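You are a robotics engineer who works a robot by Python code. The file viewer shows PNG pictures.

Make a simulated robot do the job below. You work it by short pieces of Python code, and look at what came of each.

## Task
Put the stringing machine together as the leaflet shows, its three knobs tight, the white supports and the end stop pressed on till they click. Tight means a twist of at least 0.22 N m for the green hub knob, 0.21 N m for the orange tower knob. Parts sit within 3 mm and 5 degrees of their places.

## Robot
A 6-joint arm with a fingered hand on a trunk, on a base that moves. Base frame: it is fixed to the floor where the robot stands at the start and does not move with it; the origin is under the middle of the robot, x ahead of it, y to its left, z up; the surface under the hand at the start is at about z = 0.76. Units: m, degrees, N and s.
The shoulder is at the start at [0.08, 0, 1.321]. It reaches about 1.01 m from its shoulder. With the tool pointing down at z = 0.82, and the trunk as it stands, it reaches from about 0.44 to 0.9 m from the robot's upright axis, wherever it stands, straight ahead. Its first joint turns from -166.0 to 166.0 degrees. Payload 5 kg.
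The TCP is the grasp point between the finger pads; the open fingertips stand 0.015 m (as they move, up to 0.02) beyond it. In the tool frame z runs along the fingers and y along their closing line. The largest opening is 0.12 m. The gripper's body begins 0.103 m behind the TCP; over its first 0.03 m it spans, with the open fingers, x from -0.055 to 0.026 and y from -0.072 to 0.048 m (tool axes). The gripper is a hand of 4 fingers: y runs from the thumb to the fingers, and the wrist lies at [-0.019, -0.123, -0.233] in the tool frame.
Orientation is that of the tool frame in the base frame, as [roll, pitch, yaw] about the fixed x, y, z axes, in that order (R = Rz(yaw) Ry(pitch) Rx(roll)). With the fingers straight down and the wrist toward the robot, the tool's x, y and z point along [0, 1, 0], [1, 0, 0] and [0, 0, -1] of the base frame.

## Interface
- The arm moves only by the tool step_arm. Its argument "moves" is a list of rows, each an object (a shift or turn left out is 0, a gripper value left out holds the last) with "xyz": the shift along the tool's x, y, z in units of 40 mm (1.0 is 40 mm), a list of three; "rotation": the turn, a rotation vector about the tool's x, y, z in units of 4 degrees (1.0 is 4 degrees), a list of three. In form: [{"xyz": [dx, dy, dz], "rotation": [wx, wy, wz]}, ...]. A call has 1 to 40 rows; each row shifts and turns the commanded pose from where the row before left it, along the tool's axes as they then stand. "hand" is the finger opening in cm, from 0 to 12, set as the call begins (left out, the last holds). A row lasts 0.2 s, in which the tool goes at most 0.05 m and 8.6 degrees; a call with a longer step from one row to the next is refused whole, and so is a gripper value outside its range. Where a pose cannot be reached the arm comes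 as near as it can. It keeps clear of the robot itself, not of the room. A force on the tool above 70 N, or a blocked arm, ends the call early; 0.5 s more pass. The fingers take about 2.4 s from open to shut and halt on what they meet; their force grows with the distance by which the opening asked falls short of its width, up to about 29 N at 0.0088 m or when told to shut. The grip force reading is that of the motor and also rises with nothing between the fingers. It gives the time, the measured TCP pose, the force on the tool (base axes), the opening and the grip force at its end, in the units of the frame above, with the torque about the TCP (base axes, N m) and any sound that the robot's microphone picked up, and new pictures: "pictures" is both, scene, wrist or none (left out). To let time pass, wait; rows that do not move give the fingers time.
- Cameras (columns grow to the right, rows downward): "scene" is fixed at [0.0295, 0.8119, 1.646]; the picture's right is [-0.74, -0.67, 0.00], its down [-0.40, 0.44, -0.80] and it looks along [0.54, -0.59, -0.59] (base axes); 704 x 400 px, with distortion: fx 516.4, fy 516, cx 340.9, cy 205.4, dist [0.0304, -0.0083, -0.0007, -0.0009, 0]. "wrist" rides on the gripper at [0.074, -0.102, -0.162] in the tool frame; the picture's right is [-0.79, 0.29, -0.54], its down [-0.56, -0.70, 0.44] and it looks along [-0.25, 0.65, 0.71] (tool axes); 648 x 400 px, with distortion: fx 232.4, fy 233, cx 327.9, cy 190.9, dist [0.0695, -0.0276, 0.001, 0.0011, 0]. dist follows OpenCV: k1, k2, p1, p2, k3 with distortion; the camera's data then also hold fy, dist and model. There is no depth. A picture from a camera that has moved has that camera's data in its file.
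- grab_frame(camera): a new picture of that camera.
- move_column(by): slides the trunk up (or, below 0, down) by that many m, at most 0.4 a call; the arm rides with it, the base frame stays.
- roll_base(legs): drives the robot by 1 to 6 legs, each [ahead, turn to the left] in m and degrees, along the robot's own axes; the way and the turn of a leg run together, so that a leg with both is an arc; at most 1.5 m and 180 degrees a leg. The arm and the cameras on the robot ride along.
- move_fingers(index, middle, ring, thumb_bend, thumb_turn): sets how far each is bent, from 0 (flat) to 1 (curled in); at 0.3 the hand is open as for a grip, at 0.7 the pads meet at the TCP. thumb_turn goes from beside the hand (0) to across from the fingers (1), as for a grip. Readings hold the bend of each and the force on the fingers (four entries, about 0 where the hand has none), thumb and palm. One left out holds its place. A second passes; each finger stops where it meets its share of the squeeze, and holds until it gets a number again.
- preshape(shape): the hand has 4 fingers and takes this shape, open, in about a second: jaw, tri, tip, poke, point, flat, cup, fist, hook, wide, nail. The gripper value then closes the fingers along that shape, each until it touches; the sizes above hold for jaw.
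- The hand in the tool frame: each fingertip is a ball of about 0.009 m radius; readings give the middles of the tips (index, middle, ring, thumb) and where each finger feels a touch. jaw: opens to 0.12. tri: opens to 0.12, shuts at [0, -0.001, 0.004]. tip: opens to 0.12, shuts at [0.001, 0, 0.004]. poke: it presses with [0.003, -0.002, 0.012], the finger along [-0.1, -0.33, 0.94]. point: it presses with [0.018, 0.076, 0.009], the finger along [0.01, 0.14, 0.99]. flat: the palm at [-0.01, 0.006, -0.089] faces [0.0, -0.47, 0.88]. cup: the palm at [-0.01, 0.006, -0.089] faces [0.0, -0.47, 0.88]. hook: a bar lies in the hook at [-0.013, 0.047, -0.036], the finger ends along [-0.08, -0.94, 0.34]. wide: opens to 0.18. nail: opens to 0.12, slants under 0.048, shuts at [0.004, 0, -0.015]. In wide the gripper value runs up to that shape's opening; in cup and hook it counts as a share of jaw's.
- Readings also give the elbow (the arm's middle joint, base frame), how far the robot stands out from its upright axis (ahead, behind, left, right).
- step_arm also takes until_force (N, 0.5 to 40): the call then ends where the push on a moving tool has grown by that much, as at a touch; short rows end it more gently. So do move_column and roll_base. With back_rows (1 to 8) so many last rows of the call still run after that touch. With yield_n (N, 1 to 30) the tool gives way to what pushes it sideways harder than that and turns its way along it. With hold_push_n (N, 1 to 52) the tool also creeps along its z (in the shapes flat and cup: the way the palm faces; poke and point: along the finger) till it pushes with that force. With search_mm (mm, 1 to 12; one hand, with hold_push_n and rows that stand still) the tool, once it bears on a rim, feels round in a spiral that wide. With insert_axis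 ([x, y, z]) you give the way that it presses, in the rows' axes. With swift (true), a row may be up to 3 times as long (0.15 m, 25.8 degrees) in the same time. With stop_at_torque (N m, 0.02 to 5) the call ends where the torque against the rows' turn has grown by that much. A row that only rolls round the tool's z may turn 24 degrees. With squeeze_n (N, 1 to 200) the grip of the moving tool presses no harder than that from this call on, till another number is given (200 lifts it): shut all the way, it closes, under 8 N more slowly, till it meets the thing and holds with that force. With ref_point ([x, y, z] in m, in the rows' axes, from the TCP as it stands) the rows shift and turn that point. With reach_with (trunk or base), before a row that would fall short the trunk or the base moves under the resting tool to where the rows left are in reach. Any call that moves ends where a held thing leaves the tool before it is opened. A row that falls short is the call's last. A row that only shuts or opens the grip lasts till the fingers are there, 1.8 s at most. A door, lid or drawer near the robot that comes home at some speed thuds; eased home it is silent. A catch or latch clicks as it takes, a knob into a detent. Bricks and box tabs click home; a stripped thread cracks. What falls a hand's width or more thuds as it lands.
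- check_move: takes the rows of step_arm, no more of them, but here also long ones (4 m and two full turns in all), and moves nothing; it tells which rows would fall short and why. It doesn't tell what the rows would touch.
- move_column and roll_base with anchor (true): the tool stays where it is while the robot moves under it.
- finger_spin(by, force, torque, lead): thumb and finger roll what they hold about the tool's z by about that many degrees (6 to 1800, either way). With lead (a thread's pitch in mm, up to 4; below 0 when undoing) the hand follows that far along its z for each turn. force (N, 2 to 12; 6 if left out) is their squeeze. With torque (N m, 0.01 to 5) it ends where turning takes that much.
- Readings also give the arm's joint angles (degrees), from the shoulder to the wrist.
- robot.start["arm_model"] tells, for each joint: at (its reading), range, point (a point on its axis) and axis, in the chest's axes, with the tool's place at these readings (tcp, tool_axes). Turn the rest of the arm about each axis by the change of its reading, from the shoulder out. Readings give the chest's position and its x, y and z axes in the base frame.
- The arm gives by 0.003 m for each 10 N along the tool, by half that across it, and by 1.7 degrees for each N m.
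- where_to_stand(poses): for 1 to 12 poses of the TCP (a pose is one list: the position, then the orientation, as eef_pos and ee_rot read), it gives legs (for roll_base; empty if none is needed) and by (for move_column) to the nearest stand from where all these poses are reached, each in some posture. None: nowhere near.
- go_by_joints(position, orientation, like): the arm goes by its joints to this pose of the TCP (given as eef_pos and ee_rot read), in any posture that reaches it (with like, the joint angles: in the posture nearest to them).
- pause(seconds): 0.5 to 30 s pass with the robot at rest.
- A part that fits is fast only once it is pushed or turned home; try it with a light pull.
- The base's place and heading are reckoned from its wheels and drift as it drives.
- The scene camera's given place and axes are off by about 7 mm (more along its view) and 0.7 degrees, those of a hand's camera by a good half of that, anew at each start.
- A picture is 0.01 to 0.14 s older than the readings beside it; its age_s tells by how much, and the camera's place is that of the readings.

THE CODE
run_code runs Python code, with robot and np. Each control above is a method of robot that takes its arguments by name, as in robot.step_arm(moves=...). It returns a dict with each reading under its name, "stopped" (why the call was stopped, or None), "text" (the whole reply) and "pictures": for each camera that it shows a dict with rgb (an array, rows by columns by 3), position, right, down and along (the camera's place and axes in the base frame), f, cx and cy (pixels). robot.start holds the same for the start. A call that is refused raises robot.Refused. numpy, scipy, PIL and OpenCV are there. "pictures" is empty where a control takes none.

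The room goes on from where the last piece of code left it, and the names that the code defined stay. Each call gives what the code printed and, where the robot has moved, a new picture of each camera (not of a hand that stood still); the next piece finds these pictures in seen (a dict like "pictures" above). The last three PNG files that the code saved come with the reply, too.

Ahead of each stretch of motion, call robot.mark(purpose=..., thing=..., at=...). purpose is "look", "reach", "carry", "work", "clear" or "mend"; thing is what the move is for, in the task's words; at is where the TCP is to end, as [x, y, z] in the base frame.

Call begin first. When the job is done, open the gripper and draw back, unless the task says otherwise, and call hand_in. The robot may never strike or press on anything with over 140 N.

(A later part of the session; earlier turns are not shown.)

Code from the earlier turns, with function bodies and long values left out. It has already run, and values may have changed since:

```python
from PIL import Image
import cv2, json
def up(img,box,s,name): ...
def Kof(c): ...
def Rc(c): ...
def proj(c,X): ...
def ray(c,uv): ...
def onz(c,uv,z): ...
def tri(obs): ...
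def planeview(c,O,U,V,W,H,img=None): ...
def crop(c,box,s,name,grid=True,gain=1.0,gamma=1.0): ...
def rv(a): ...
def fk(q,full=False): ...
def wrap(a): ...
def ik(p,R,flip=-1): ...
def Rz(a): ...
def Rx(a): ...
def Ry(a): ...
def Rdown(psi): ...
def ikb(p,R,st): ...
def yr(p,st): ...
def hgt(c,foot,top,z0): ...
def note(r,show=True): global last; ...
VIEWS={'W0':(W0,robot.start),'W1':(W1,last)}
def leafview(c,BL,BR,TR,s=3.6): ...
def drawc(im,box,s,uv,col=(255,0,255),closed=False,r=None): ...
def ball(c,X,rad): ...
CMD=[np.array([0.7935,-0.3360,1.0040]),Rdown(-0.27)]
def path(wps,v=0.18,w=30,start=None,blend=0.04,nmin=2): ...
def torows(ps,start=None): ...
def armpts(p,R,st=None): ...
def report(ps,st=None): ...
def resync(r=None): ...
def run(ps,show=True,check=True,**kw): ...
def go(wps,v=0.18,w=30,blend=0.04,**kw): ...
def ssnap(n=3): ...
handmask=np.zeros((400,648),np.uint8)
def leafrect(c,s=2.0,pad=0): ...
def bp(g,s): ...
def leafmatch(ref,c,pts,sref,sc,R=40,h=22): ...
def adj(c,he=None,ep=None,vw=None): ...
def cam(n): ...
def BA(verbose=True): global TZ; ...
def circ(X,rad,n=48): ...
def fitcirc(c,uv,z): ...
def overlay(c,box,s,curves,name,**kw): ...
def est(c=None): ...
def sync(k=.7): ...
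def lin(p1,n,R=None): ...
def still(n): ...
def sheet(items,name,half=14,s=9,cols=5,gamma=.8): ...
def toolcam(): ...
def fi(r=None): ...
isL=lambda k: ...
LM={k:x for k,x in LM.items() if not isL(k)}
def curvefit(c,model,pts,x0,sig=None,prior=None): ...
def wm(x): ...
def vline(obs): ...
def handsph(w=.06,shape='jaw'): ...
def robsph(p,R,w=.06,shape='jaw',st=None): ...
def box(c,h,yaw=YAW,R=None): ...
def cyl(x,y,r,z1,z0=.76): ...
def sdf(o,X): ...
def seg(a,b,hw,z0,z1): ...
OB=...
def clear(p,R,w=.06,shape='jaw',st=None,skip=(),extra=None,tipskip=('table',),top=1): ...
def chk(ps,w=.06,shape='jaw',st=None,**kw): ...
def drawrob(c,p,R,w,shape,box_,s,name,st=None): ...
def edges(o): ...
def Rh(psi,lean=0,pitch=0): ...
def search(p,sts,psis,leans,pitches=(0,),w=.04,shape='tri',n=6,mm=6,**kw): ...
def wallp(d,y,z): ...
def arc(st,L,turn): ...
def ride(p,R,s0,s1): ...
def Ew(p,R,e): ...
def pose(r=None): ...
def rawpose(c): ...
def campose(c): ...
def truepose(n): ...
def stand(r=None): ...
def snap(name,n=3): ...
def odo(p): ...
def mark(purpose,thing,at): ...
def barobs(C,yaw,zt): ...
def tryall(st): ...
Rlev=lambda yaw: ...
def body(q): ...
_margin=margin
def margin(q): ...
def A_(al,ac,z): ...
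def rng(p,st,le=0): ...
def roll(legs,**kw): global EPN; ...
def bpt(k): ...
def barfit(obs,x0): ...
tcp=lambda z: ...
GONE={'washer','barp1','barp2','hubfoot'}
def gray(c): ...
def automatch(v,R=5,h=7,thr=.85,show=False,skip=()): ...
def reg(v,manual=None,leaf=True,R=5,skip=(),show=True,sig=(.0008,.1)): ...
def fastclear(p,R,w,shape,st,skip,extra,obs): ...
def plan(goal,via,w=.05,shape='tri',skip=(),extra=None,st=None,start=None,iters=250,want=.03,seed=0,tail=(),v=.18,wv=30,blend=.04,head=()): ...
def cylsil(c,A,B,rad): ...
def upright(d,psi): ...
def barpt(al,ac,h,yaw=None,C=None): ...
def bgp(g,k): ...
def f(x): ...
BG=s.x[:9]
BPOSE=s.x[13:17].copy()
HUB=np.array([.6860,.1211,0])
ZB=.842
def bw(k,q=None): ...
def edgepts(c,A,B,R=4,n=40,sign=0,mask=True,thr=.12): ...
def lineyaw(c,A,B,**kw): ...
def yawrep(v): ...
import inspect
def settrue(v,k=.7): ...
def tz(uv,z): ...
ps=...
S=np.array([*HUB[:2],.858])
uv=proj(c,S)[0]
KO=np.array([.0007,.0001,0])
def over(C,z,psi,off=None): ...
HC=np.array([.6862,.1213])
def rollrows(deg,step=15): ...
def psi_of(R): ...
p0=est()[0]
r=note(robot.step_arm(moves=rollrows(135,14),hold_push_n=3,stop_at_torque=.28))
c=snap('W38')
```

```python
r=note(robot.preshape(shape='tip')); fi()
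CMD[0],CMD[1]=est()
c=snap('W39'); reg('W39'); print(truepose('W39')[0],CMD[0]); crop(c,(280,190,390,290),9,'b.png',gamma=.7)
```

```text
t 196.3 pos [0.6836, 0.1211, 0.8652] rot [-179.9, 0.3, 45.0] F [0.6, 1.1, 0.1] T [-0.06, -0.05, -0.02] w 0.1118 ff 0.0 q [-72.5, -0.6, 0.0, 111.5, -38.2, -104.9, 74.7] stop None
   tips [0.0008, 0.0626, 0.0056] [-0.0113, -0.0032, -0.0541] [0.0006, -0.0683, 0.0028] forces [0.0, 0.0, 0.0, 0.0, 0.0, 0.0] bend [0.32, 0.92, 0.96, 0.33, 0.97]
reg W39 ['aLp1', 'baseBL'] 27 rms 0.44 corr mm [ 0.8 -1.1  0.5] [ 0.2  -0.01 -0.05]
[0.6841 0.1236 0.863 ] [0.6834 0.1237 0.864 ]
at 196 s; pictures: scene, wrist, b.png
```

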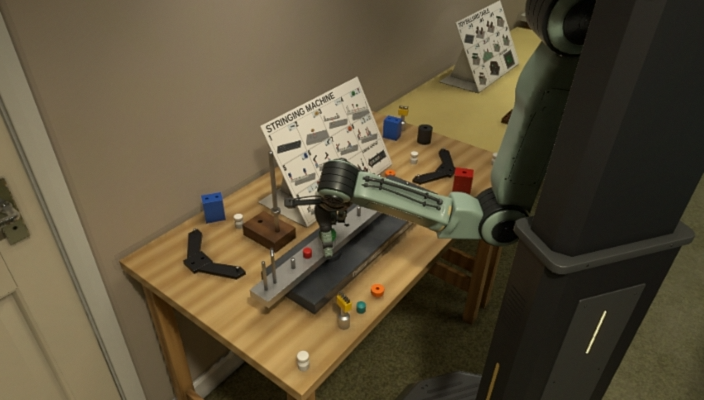

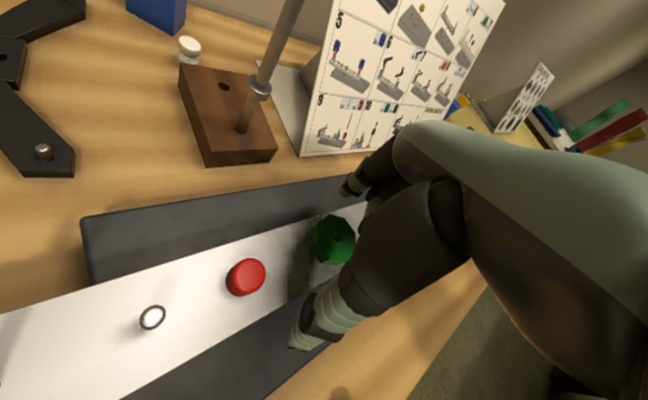

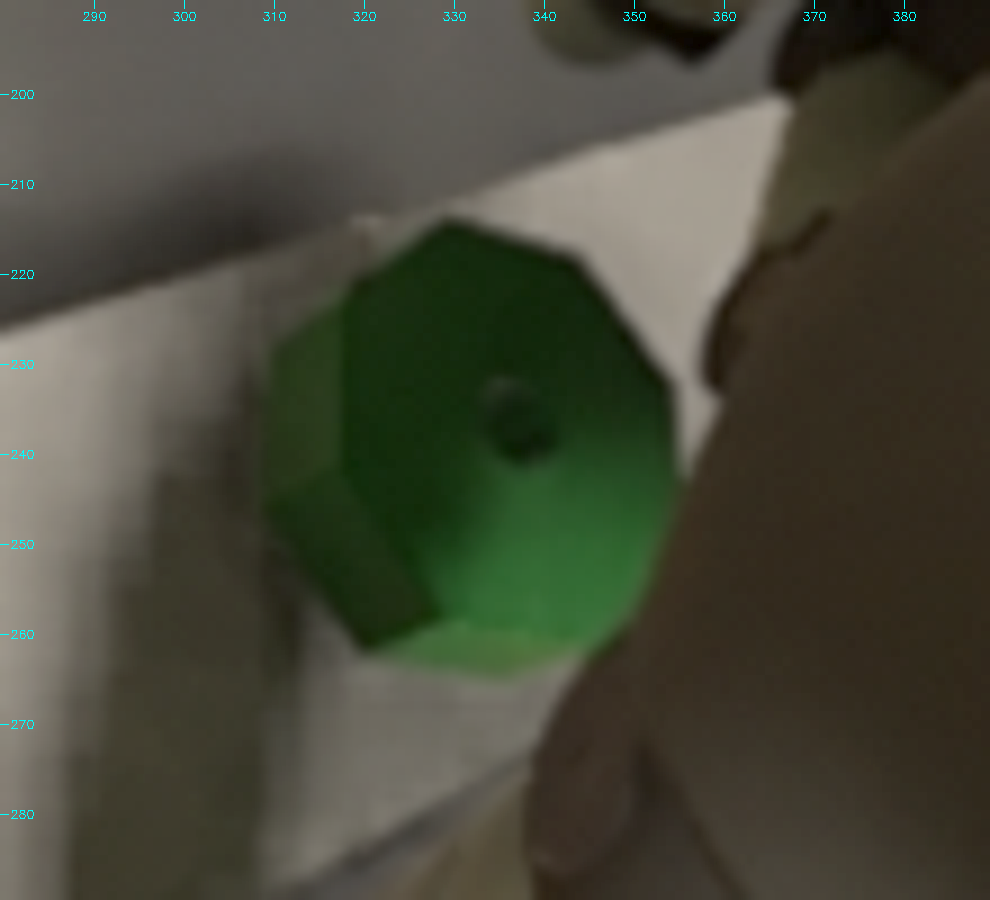

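```python
c=cam('W39'); 
for z in(.866,.868): print(onz(c,(337.2,236.2),z))
cor=onz(c,np.array([(329.5,213.7),(344,218.3),(354.3,232.7),(328.3,258.7),(317.3,241.7),(317.3,222.3)]),.867); d=cor-onz(c,(337.2,236.2),.867); print((np.degrees(np.arctan2(d[:,1],d[:,0]))%45).round(1),np.linalg.norm(d,axis=1))
settrue('W39')
KO=np.array([.001,0,0])
ps=path([over(HC,.864,10),over(HC,.864,62)],v=.05,w=65,blend=.001); chk(ps,.09,'tip',skip=('stud','bar','hub'))
```

```text
[0.6857 0.1202 0.866 ]
[0.6855 0.1218 0.868 ]
[42.1 41.7 40.5 40.9 43.3 42.9] [0.0203 0.0199 0.0199 0.0218 0.0208 0.0212]
rows 11 min joint margin 6 at 5 [(0.02, 'lock', 'tip', 10), (0.038, 'socket', 'tip', 10), (0.05, 'plate', 'tip', 0)]
at 198 s; pictures: none, as the robot has not moved
```

```python
HC=np.array([.6860,.1212])
ps=path([over(HC,.864,10),over(HC,.864,64.5)],v=.05,w=65,blend=.001)
r=run(ps,hand=5.0); fi(); p0=est()[0]; print(p0)
r=note(robot.finger_spin(by=720,lead=1.5,torque=.1,force=6)); fi(); print(r['text'])
CMD[0],CMD[1]=est(); print(CMD[0])
c=snap('W40'); crop(c,(280,190,390,290),9,'b.png',gamma=.7)
```

```text
t 202.9 pos [0.6879, 0.1174, 0.8638] rot [179.8, 0.4, 154.5] F [0.0, 0.6, -1.0] T [0.01, 0.0, -0.02] w 0.049 ff 0.1 q [-38.9, -4.0, 0.0, 115.0, 30.0, -88.3, -51.1] stop None
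{"joints allow a turn about the tool's z of": [120.0, -50.0]}
   meas-cmd mm [ 1.  -1.6 -0.2] deg [ 0.01 -0.45  0.05]
   tips [-0.0004, 0.0336, 0.0048] [-0.0107, -0.004, -0.0545] [0.0, -0.0348, 0.0038] forces [0.1, 0.0, 0.2, 0.0, 0.0, 0.1] bend [0.53, 0.93, 0.95, 0.54, 1.0]
[0.6875 0.1197 0.8633]
t 243.1 pos [0.6872, 0.1181, 0.8608] rot [179.9, 0.3, 154.5] F [-0.1, 0.4, 0.0] T [-0.01, -0.01, -0.01] w 0.0386 ff 0.0 q [-38.9, -4.1, 0.0, 114.6, 29.9, -87.9, -51.1] stop None
   tips [0.0088, 0.0312, 0.0057] [-0.0111, -0.0025, -0.061] [-0.0089, -0.03, 0.0037] forces [0.0, 0.0, 0.0, 0.1, 0.1, 0.0] bend [0.55, 0.96, 0.98, 0.61, 1.0]
t: 243.1
eef_pos: [0.6872, 0.1181, 0.8608]
ee_rot: [179.9, 0.3, 154.5]
wrist_force: [-0.1, 0.4, 0.0]
mean force: [0.6, 0.38, 0.14]
wrist_torque: [-0.01, -0.01, -0.01]
width: 0.0386
finger_force: 0.0
shape: tip
bend: [0.55, 0.96, 0.98, 0.61, 1.0]
finger forces: [0.0, 0.0, 0.0, 0.1, 0.1, 0.0]
fingertips: [[0.0088, 0.0312, 0.0057], [-0.0111, -0.0025, -0.061], [-0.0327, -0.0054, -0.0711], [-0.0089, -0.03, 0.0037]]
joint angles: [-38.9, -4.1, 0.0, 114.6, 29.9, -87.9, -51.1]
elbow: [0.3204, -0.0484, 1.0127]
trunk travel left (down, up): [-0.699, 0.141]
robot x, y, heading: [0.2435, -0.0097, -30.5]
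stands out: [0.402, 0.296, 0.395, 0.338]
chest position: [0.2443, -0.0097, 1.4195]
chest axes: [[0.8609, -0.5088, 0.0], [0.5088, 0.8609, -0.0001], [0.0, 0.0, 1.0]]
fingers rolled: 721.0
strokes: 19
[0.6876 0.1197 0.8605]
at 243 s; pictures: scene, wrist, b.png
```

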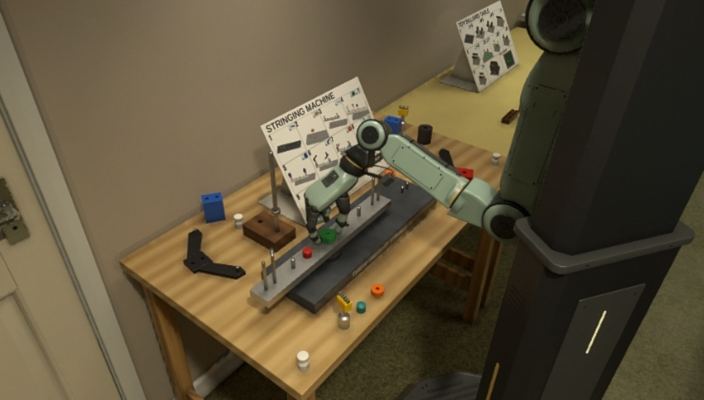

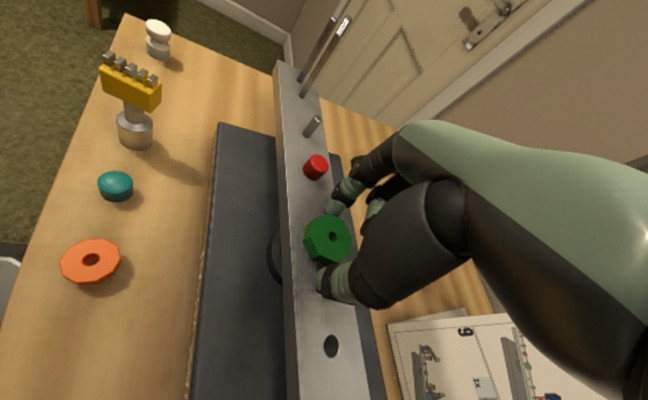

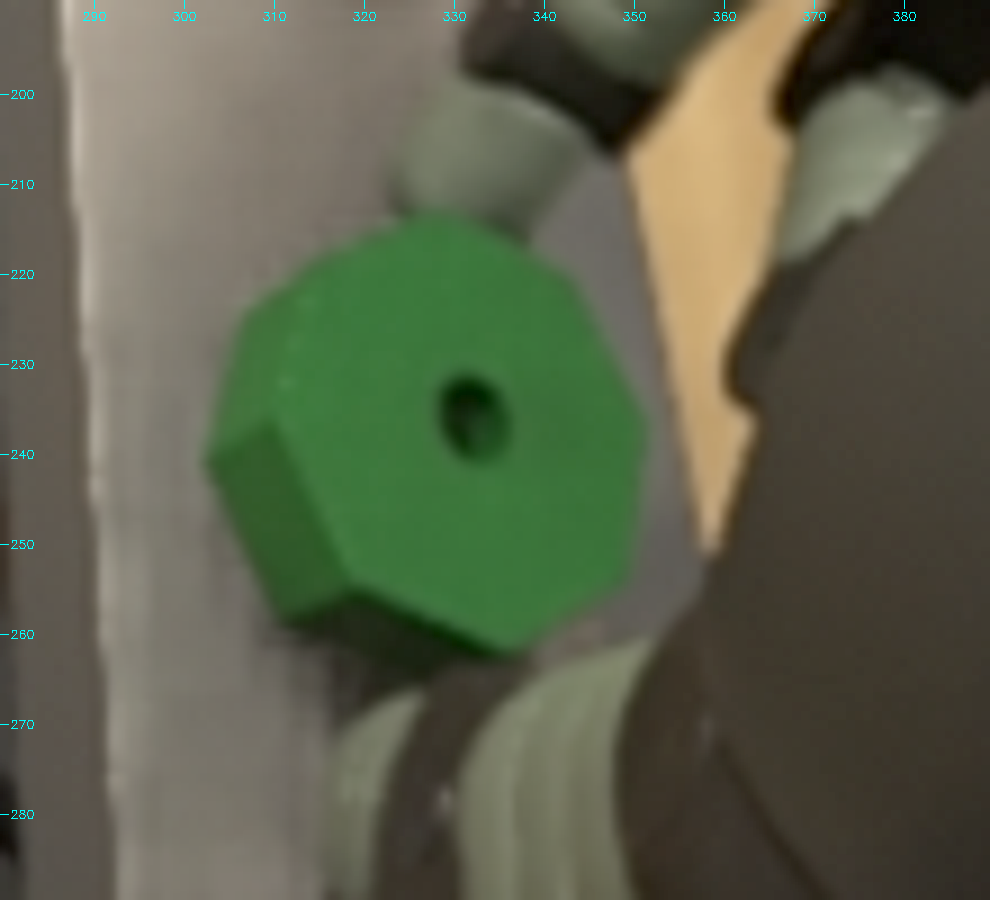

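```python
GONE|={'hubtip','socket'}
reg('W40'); 
def axz(c,uv,C):
    zs=np.arange(.76,1.1,.0001); e=np.linalg.norm(proj(c,np.c_[np.full_like(zs,C[0]),np.full_like(zs,C[1]),zs])-uv,axis=1); i=e.argmin(); return round(zs[i],4),e[i].round(2)
reg('W38')
print(axz(cam('W40'),(332.2,236.0),HC),axz(cam('W39'),(337.2,236.2),HC),axz(cam('W38'),(335,238.3),HC))
print(truepose('W40')[0])
c=cam('W40'); print(onz(c,(331.2,346),ZB),bw('oL'),A_(-.075,0,ZB) if 0 else '')
overlay(c,(260,60,390,370),3,[circ(bw(k),.004) for k in('oL','iL','sL')]+[circ([*HC,.862],.021),circ([*HC,.842],.008)],'a.png',gamma=.7)
s=ssnap(); crop(s,(300,210,360,260),14,'b.png',gamma=.7)
```

```text
reg W40 ['or2', 'baseBL', 'baseFL'] 0 rms 0.17 corr mm [ 0.7 -0.4 -0.1] [-0.02 -0.06  0.01]
reg W38 ['aLp1', 'baseBL', 'wBL'] 28 rms 0.48 corr mm [ 0.3 -2.2  0.3] [ 0.27 -0.02 -0.07]
(np.float64(0.8636), np.float64(0.19)) (np.float64(0.8671), np.float64(0.53)) (np.float64(0.8674), np.float64(1.0))
[0.6887 0.1192 0.8602]
[0.6908 0.0455 0.842 ] [0.6721 0.3319 0.9225]
at 243 s; pictures: a.png, b.png
```

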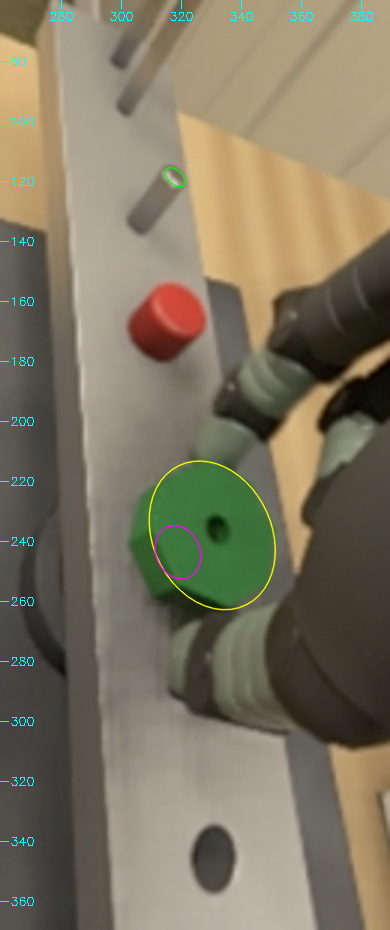

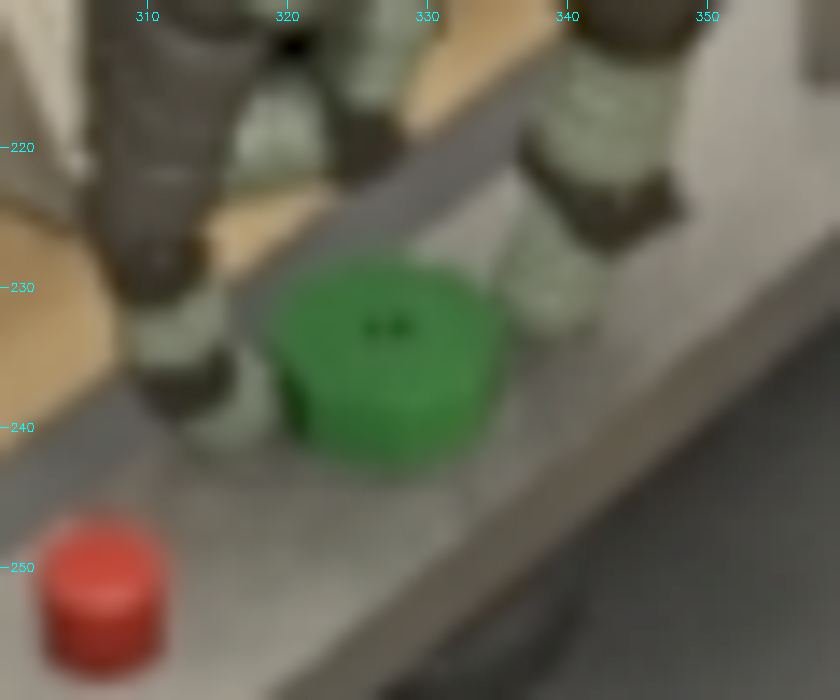

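```python
r=note(robot.finger_spin(by=720,lead=1.6,torque=.1,force=6)); fi(); print({k:r[k] for k in r if k not in robot.start and k!='pictures'})
CMD[0],CMD[1]=est(); print(CMD[0])
c=snap('W41'); reg('W41'); crop(c,(280,190,390,290),9,'b.png',gamma=.7); print(truepose('W41')[0])
```

```text
t 258.1 pos [0.6875, 0.1173, 0.8599] rot [179.9, 0.3, 154.5] F [-0.3, -0.3, 0.6] T [0.01, 0.03, 0.01] w 0.0461 ff 0.0 q [-38.9, -4.1, 0.0, 114.4, 30.0, -87.7, -51.2] stop the twist at the wrist rose to the torque asked for
   tips [0.0, 0.0309, 0.0051] [-0.0114, -0.0038, -0.0597] [0.0003, -0.0317, 0.0034] forces [0.1, 0.0, 0.0, 0.0, 0.1, 0.1] bend [0.54, 0.95, 0.97, 0.54, 1.0]
{'mean force': [0.17, 0.59, 0.14], 'fingers rolled': 243.0, 'strokes': 6}
[0.6879 0.12   0.8601]
reg W41 ['or2', 'baseBL', 'baseFL'] 0 rms 0.24 corr mm [ 0.9 -0.9 -0.7] [-0.07 -0.04  0.03]
[0.6891 0.1196 0.8595]
at 258 s; pictures: scene, wrist, b.png
```

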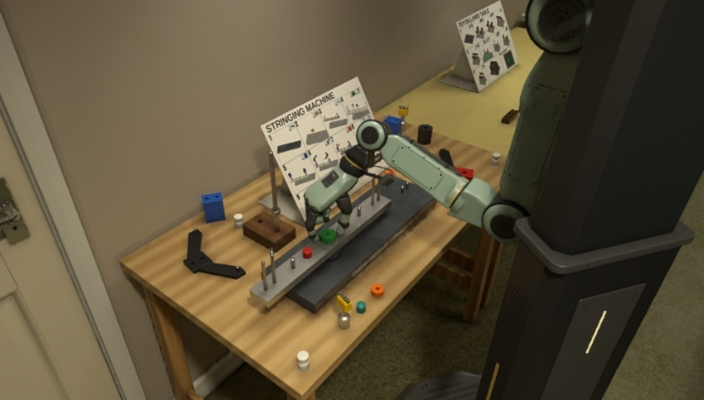

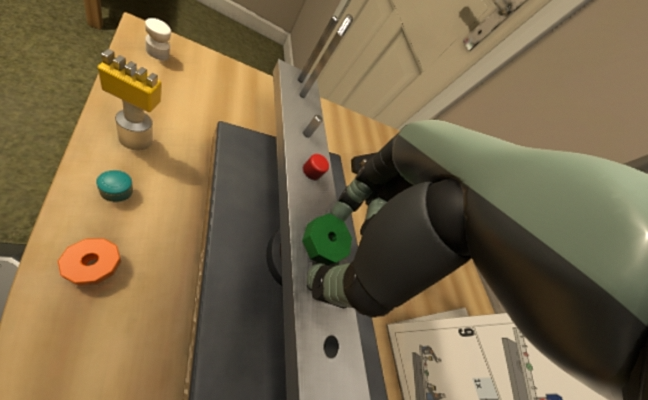

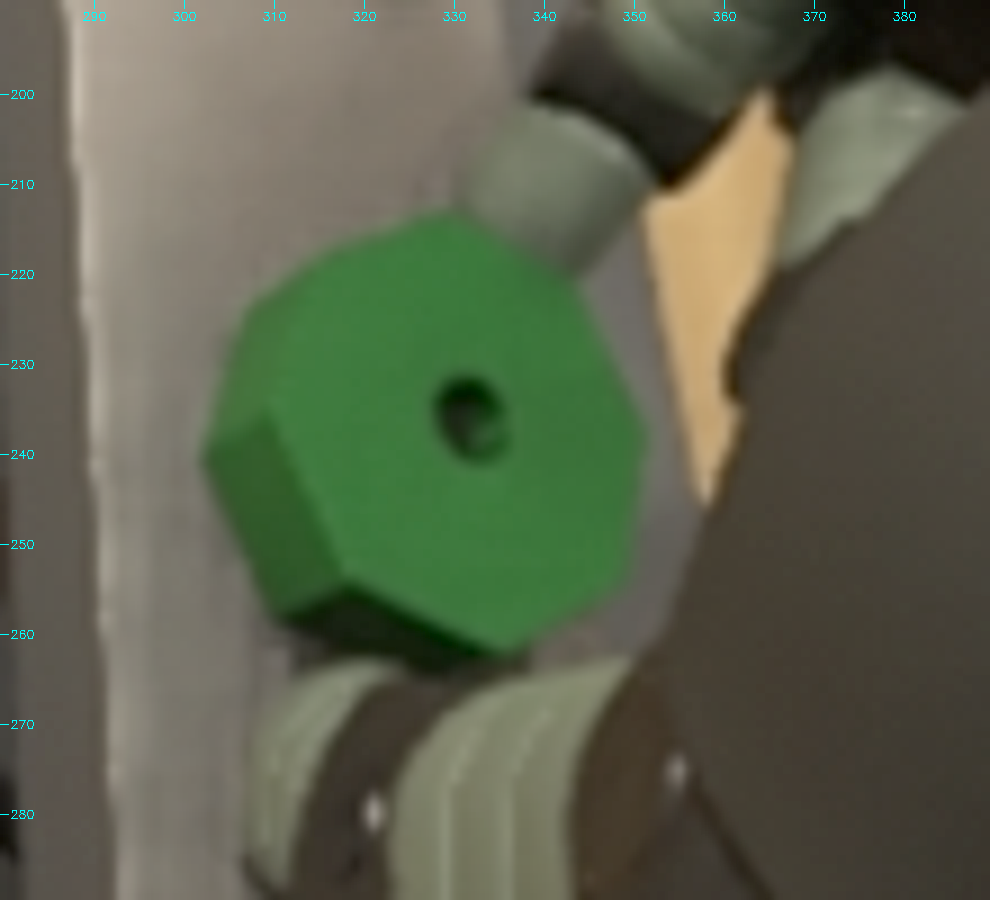

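```python
c=cam('W41'); print(axz(c,(331.8,236.1),HC))
K=tz((331.8,236.1),-.003); d=tz([(329.8,212.7),(343.3,221),(351.6,238),(349,254.5),(335.3,262.3),(318.3,254.3),(309.3,235.5)],-.003)-K; a=np.degrees(np.arctan2(d[:,1],d[:,0]))%45; print(K,a.round(1))
dx=np.array([K[0]-.0003,K[1]+.0004,0]); dz=a.mean()-22.5; print(dx,dz)
```

```text
(np.float64(0.8629), np.float64(0.39))
[ 0.0036  0.0006 -0.003 ] [20.  17.1 18.3 16.4 16.7 16.6 15.1]
[0.0033 0.001  0.    ] -5.338053759162989
at 258 s; pictures: none, as the robot has not moved
```

```python
rows=[{'xyz':list(dx/.04/2),'rotation':[0,0,dz/4/2]}]*2+[{}]*5
r=note(robot.step_arm(moves=rows,hand=2.0,squeeze_n=22)); fi(); print(r.get('touch'))
r0=r
r=note(robot.step_arm(moves=[{'rotation':[0,0,.6]}]*40,stop_at_torque=.29)); fi(); print(r['text'][:260]); print({k:r[k] for k in r if k not in robot.start and k!='pictures'})
c=snap('W42'); crop(c,(280,190,390,290),9,'b.png',gamma=.7)
```

```text
t 260.4 pos [0.6848, 0.1188, 0.86] rot [179.9, 0.3, 159.9] F [2.6, -1.2, 0.1] T [0.03, -0.01, -0.04] w 0.0353 ff 21.8 q [-38.5, -2.9, 0.0, 113.2, 32.0, -90.4, -56.1] stop None
   tips [0.0, 0.0256, 0.0037] [-0.0114, -0.003, -0.069] [-0.0004, -0.0276, 0.0028] forces [19.3, 0.0, 0.1, 0.1, 19.0, 0.0] bend [0.58, 1.0, 1.0, 0.58, 1.0]
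[[-0.0004, 0.0206, 0.0045], None, None, [0.0003, -0.0201, 0.0035]]
t 263.8 pos [0.6846, 0.1191, 0.8599] rot [-180.0, -0.1, 145.1] F [0.3, -0.1, 0.2] T [0.01, -0.01, 0.24] w 0.0345 ff 22.1 q [-41.0, -6.7, 0.0, 116.9, 25.4, -82.9, -41.7] stop stopped in row 7: the torque grew by the amount asked; the commanded pose is now the measured one
   tips [0.001, 0.0253, 0.0038] [-0.0114, -0.003, -0.069] [-0.0011, -0.0274, 0.0041] forces [20.6, 0.0, 0.1, 0.0, 20.7, 0.1] bend [0.58, 1.0, 1.0, 0.58, 1.0]
t: 263.8
eef_pos: [0.6846, 0.1191, 0.8599]
ee_rot: [-180.0, -0.1, 145.1]
wrist_force: [0.3, -0.1, 0.2]
wrist_torque: [0.01, -0.01, 0.24]
width: 0.0345
finger_force: 22.1
shape: tip
bend: [0.58, 1.0, 1.0, 0.58, 1.0]
finger forces: [20.6, 0.0, 0.1, 0.0, 20.7, 0.
{'touch': [[0.0001, 0.0201, 0.0034], None, None, [0.0004, -0.0197, 0.0031]], "joints allow a turn about the tool's z of": [110.0, -60.0], 'stopped in row 7': 'the torque grew by the amount asked; the commanded pose is now the measured one'}
at 264 s; pictures: scene, wrist, b.png
```

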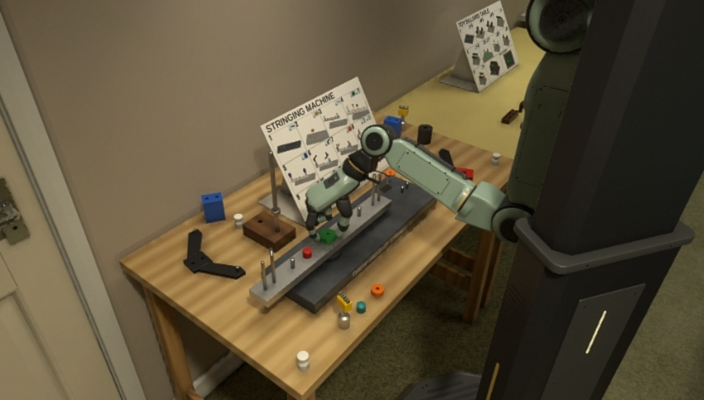

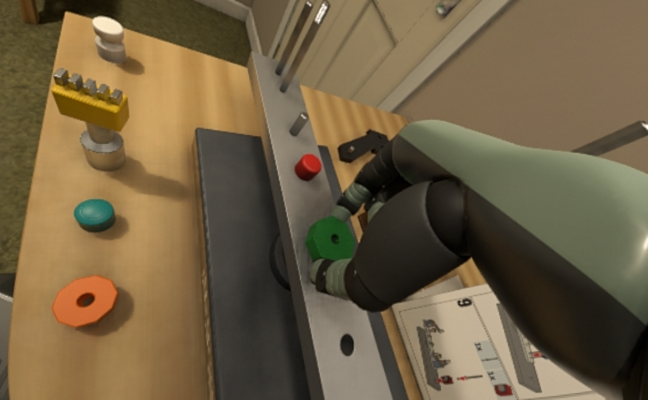

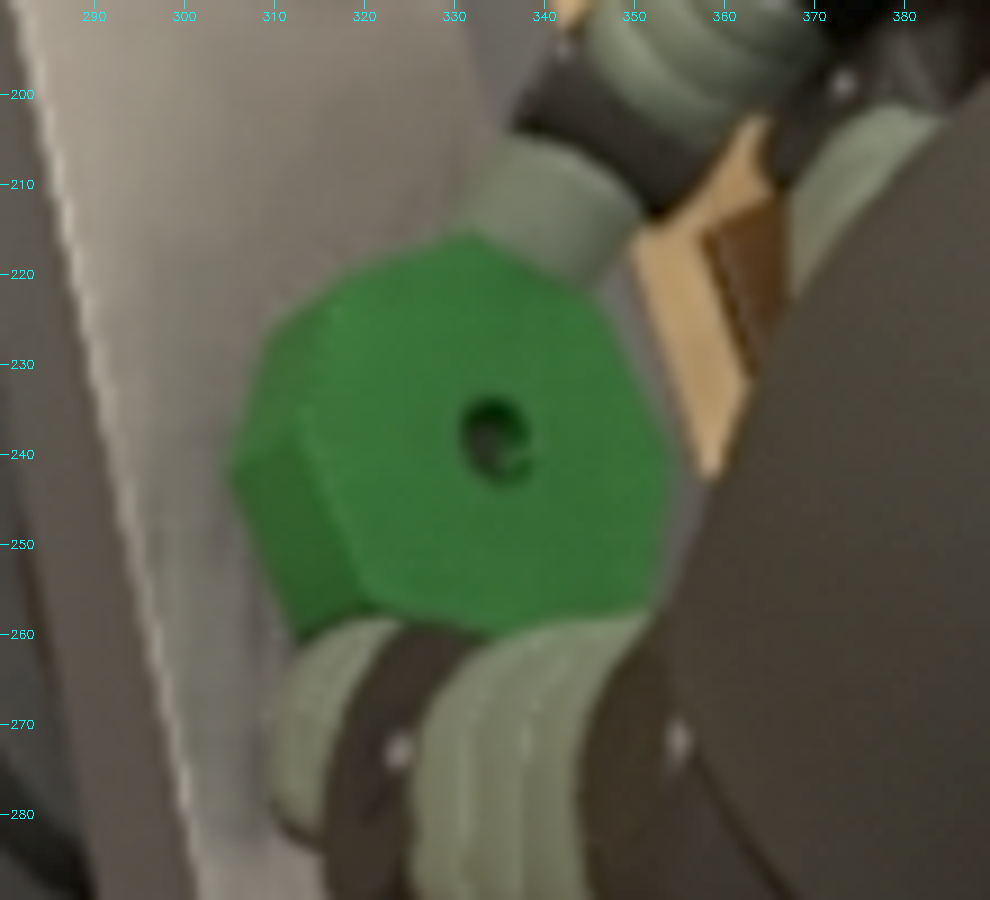

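```python
r=note(robot.step_arm(moves=[{'rotation':[0,0,.3]}]*3+[{}])); fi(); print({k:r[k] for k in r if k not in robot.start and k!='pictures'})
c=snap('W43'); reg('W43'); yawrep('W43')
```

```text
t 264.8 pos [0.6845, 0.1189, 0.8601] rot [179.8, -0.2, 141.5] F [3.4, -1.8, -0.4] T [0.05, -0.05, 0.3] w 0.0337 ff 21.5 q [-41.8, -7.7, 0.0, 117.9, 23.4, -80.9, -37.9] stop None
   tips [0.0014, 0.026, 0.0049] [-0.0114, -0.003, -0.069] [-0.0023, -0.0268, 0.0034] forces [20.8, 0.0, 0.0, 0.1, 21.4, 0.0] bend [0.58, 1.0, 1.0, 0.58, 1.0]
{'touch': [[0.0, 0.0202, 0.0052], None, None, [0.0004, -0.0196, 0.003]], "joints allow a turn about the tool's z of": [110.0, -60.0]}
reg W43 ['aLp1', 'or2', 'baseBL', 'baseFL'] 0 rms 0.26 corr mm [ 1.1 -0.9  0.6] [-0.01 -0.05 -0.04]
W43 bar front yaw 3.26 offset at hub -28.8 mm, n 20/21 span -0.01..0.22 rms 0.08 | back yaw 3.35 offset at hub 27.7 mm, n 10/14 span 0.07..0.20 rms 0.16
W43 plate front yaw 3.32 offset at hub -84.1 mm, n 16/16 span -0.06..0.15 rms 1.03 | back None
at 265 s; pictures: scene, wrist
```

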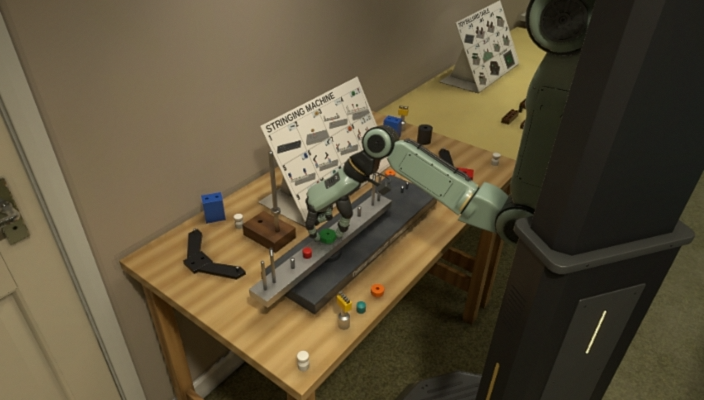

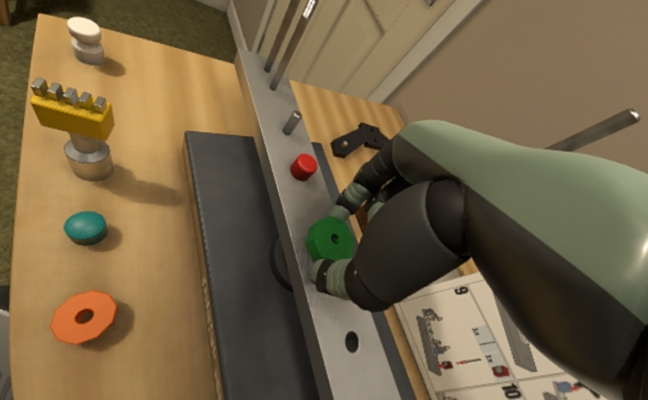

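```python
import time
t=time.time(); [ikb([.7,.1,.9],Rh(i),stand()) for i in range(50)]; print((time.time()-t)/50)
t=time.time(); [clear([.7,.1,.9],Rh(i),.05,'tri') for i in range(20)]; print((time.time()-t)/20)
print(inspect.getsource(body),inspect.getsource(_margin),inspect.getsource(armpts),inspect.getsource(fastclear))
BPOSE[3]=3.3; OB.update(barobs(HUB,3.3,ZB)); OB['stud']=cyl(HUB[0],HUB[1],.021,.863,.842); print(BPOSE,BG)
def views_of(X,maxd=9,m=15):
    it=[]
    for v in VIEWS:
        if v[0]=='W':
            cc=cam(v); uv=proj(cc,X)[0]; D=np.linalg.norm(cc['position']-X)
            if m<uv[0]<648-m and m<uv[1]<400-m and not handmask[int(uv[1]),int(uv[0])] and D<maxd: it.append((round(D,3),v,uv))
    it.sort(key=lambda x:x[0]); return it
it=views_of(np.array([.972,-.52,.80])); print([(d,v) for d,v,_ in it])
sheet([(v,'blueR',uv) for D,v,uv in it[:8]],'a.png',half=45,s=3.6,cols=4)
```

```text
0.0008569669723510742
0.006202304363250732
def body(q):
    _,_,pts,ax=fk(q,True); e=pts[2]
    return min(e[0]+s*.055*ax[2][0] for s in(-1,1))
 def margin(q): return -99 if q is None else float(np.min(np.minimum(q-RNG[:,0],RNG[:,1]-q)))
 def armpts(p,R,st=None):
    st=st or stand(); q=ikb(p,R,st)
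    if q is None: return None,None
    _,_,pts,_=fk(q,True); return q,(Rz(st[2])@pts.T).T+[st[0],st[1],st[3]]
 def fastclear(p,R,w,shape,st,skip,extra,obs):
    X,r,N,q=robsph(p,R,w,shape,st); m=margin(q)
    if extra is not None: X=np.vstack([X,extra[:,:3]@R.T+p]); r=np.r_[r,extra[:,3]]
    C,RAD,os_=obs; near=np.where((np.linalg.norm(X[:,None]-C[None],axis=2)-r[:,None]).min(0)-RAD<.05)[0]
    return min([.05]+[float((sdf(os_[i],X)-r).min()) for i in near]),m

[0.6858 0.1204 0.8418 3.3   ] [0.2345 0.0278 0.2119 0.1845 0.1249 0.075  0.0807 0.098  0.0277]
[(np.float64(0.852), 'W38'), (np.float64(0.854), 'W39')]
at 265 s; pictures: a.png
```

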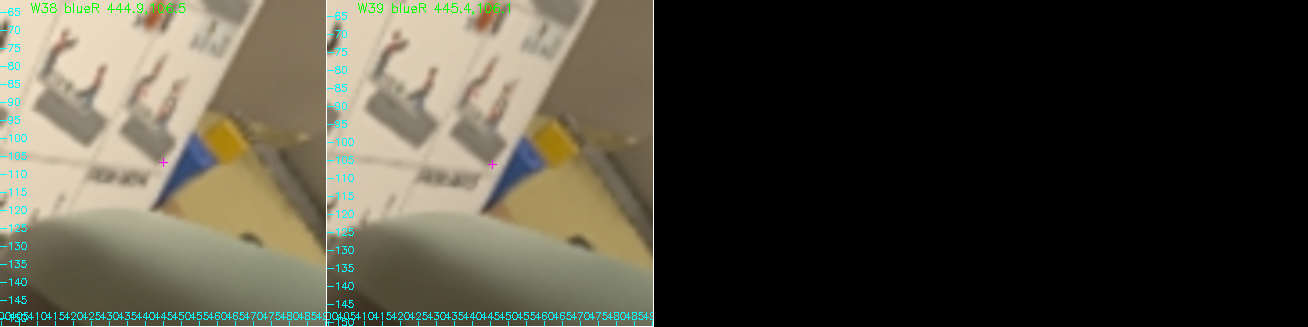

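```python
hm=handmask.copy()
def views_of(X,maxd=9,m=10):
    it=[]
    for v in VIEWS:
        if v[0]=='W':
            cc=cam(v); uv=proj(cc,X)[0]; D=np.linalg.norm(cc['position']-X)
            if m<uv[0]<648-m and m<uv[1]<400-m and D<maxd: it.append((round(float(D),3),v,uv,bool(handmask[int(uv[1]),int(uv[0])])))
    it.sort(key=lambda x:x[0]); return it
for X in([.93,.335,.772],[.716,-.46,.772]):
    print([(d,v,uv.round().tolist()) for d,v,uv,h in views_of(np.array(X)) if not h][:12])
def rect(v,C,half=.13,z=.772,s=3500,yaw=0,gamma=.6):
    c=cam(v) if isinstance(v,str) else v; n=int(2*half*s); g=(np.arange(n)-n/2+.5)/s; U,V=np.meshgrid(-g,-g)  # up = +x, left = +y
    X=np.c_[V.ravel(),U.ravel(),0*U.ravel()]@Rz(yaw).T+[C[0],C[1],z]; m=proj(c,X).astype(np.float32)
    im=cv2.remap(c['rgb'],m[:,0].reshape(n,n),m[:,1].reshape(n,n),cv2.INTER_CUBIC); im=((im/255.)**gamma*255).astype(np.uint8)
    for k in range(-int(half*100),int(half*100)+1):
        q=int(n/2-k*.01*s); cv2.line(im,(q,0),(q,6),(0,255,255)); cv2.line(im,(0,q),(6,q),(0,255,255))
        if k%2==0: cv2.putText(im,str(k*10),(q-10,18),0,.35,(0,255,255)); cv2.putText(im,str(k*10),(8,q+4),0,.35,(0,255,255))
    cv2.drawMarker(im,(n//2,n//2),(255,0,255),0,9,1); return im
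Image.fromarray(np.hstack([rect('W29',LM['aLh2'],s=2600),rect('W30',LM['aLh2'],s=2600)])).save('a.png')
Image.fromarray(np.hstack([rect('W17',LM['armh1'],s=2600),rect('W1',LM['armh1'],s=2600)])).save('b.png')
```

```text
[(0.445, 'W31', [258.0, 87.0]), (0.448, 'W27', [250.0, 63.0]), (0.449, 'W24', [223.0, 97.0]), (0.456, 'W14', [333.0, 70.0]), (0.456, 'W26', [248.0, 73.0]), (0.458, 'W32', [253.0, 97.0]), (0.47, 'W13', [326.0, 83.0]), (0.473, 'W25', [246.0, 88.0]), (0.483, 'W12', [320.0, 94.0]), (0.486, 'W28', [243.0, 98.0]), (0.498, 'W15', [315.0, 105.0]), (0.511, 'W11', [269.0, 48.0])]
[(0.335, 'W23', [286.0, 240.0])]
at 265 s; pictures: a.png, b.png
```

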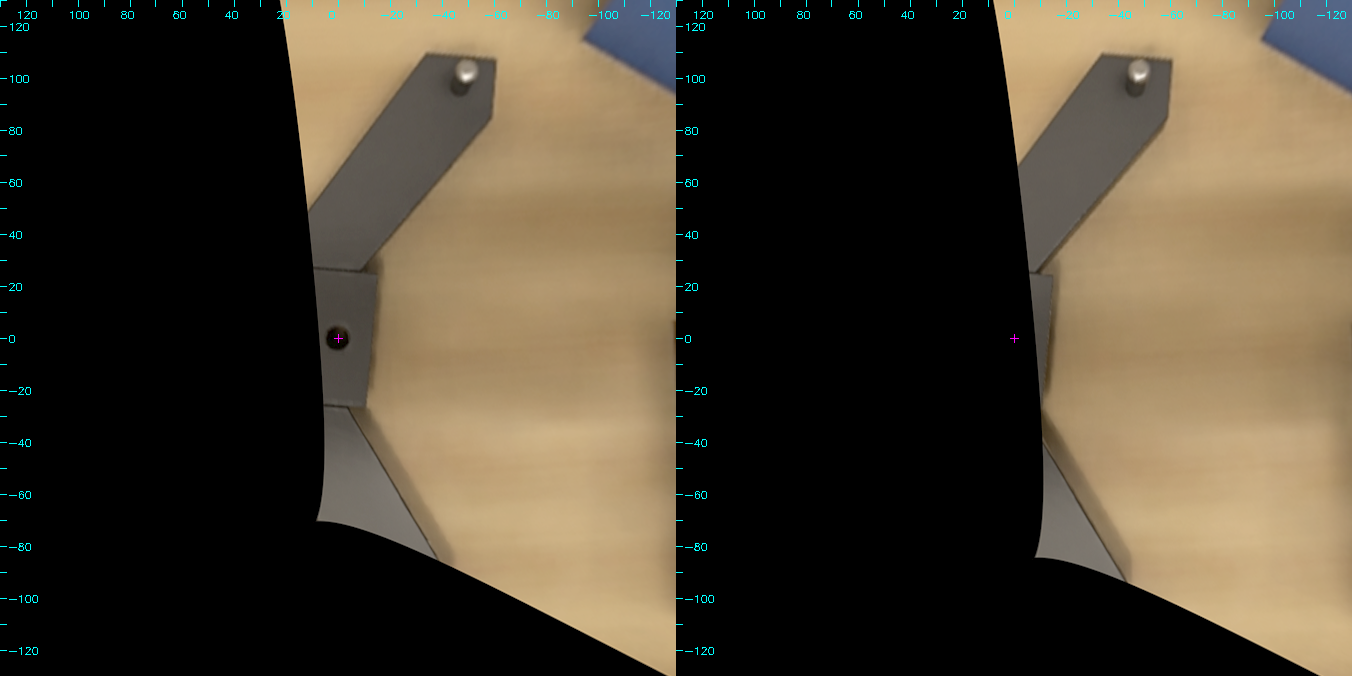

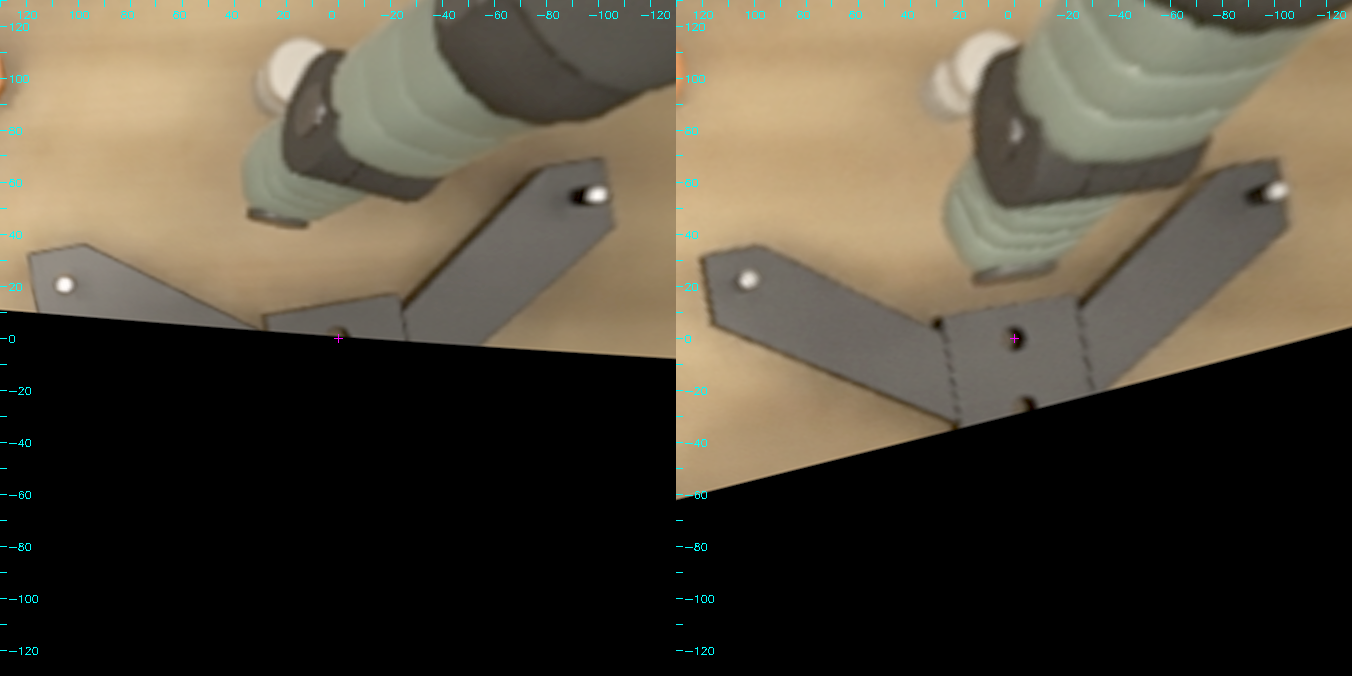

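```python
Image.fromarray(np.hstack([rect('W31',LM['aLh2'],s=2600),rect('W24',LM['aLh2'],s=2600)])).save('a.png')
it=views_of(np.array([.93,.335,.772])); sheet([(v,'armL',uv) for D,v,uv,h in it if v in('W31','W14','W24','W12')],'b.png',half=60,s=4.5,cols=2,gamma=.55)
Image.fromarray(np.hstack([rect('W23',[.972,-.52],z=.8294,half=.1,s=3300),rect('W34',[.972,-.52],z=.8294,half=.1,s=3300)])).save('c.png')
```

```text
at 265 s; pictures: a.png, b.png, c.png
```

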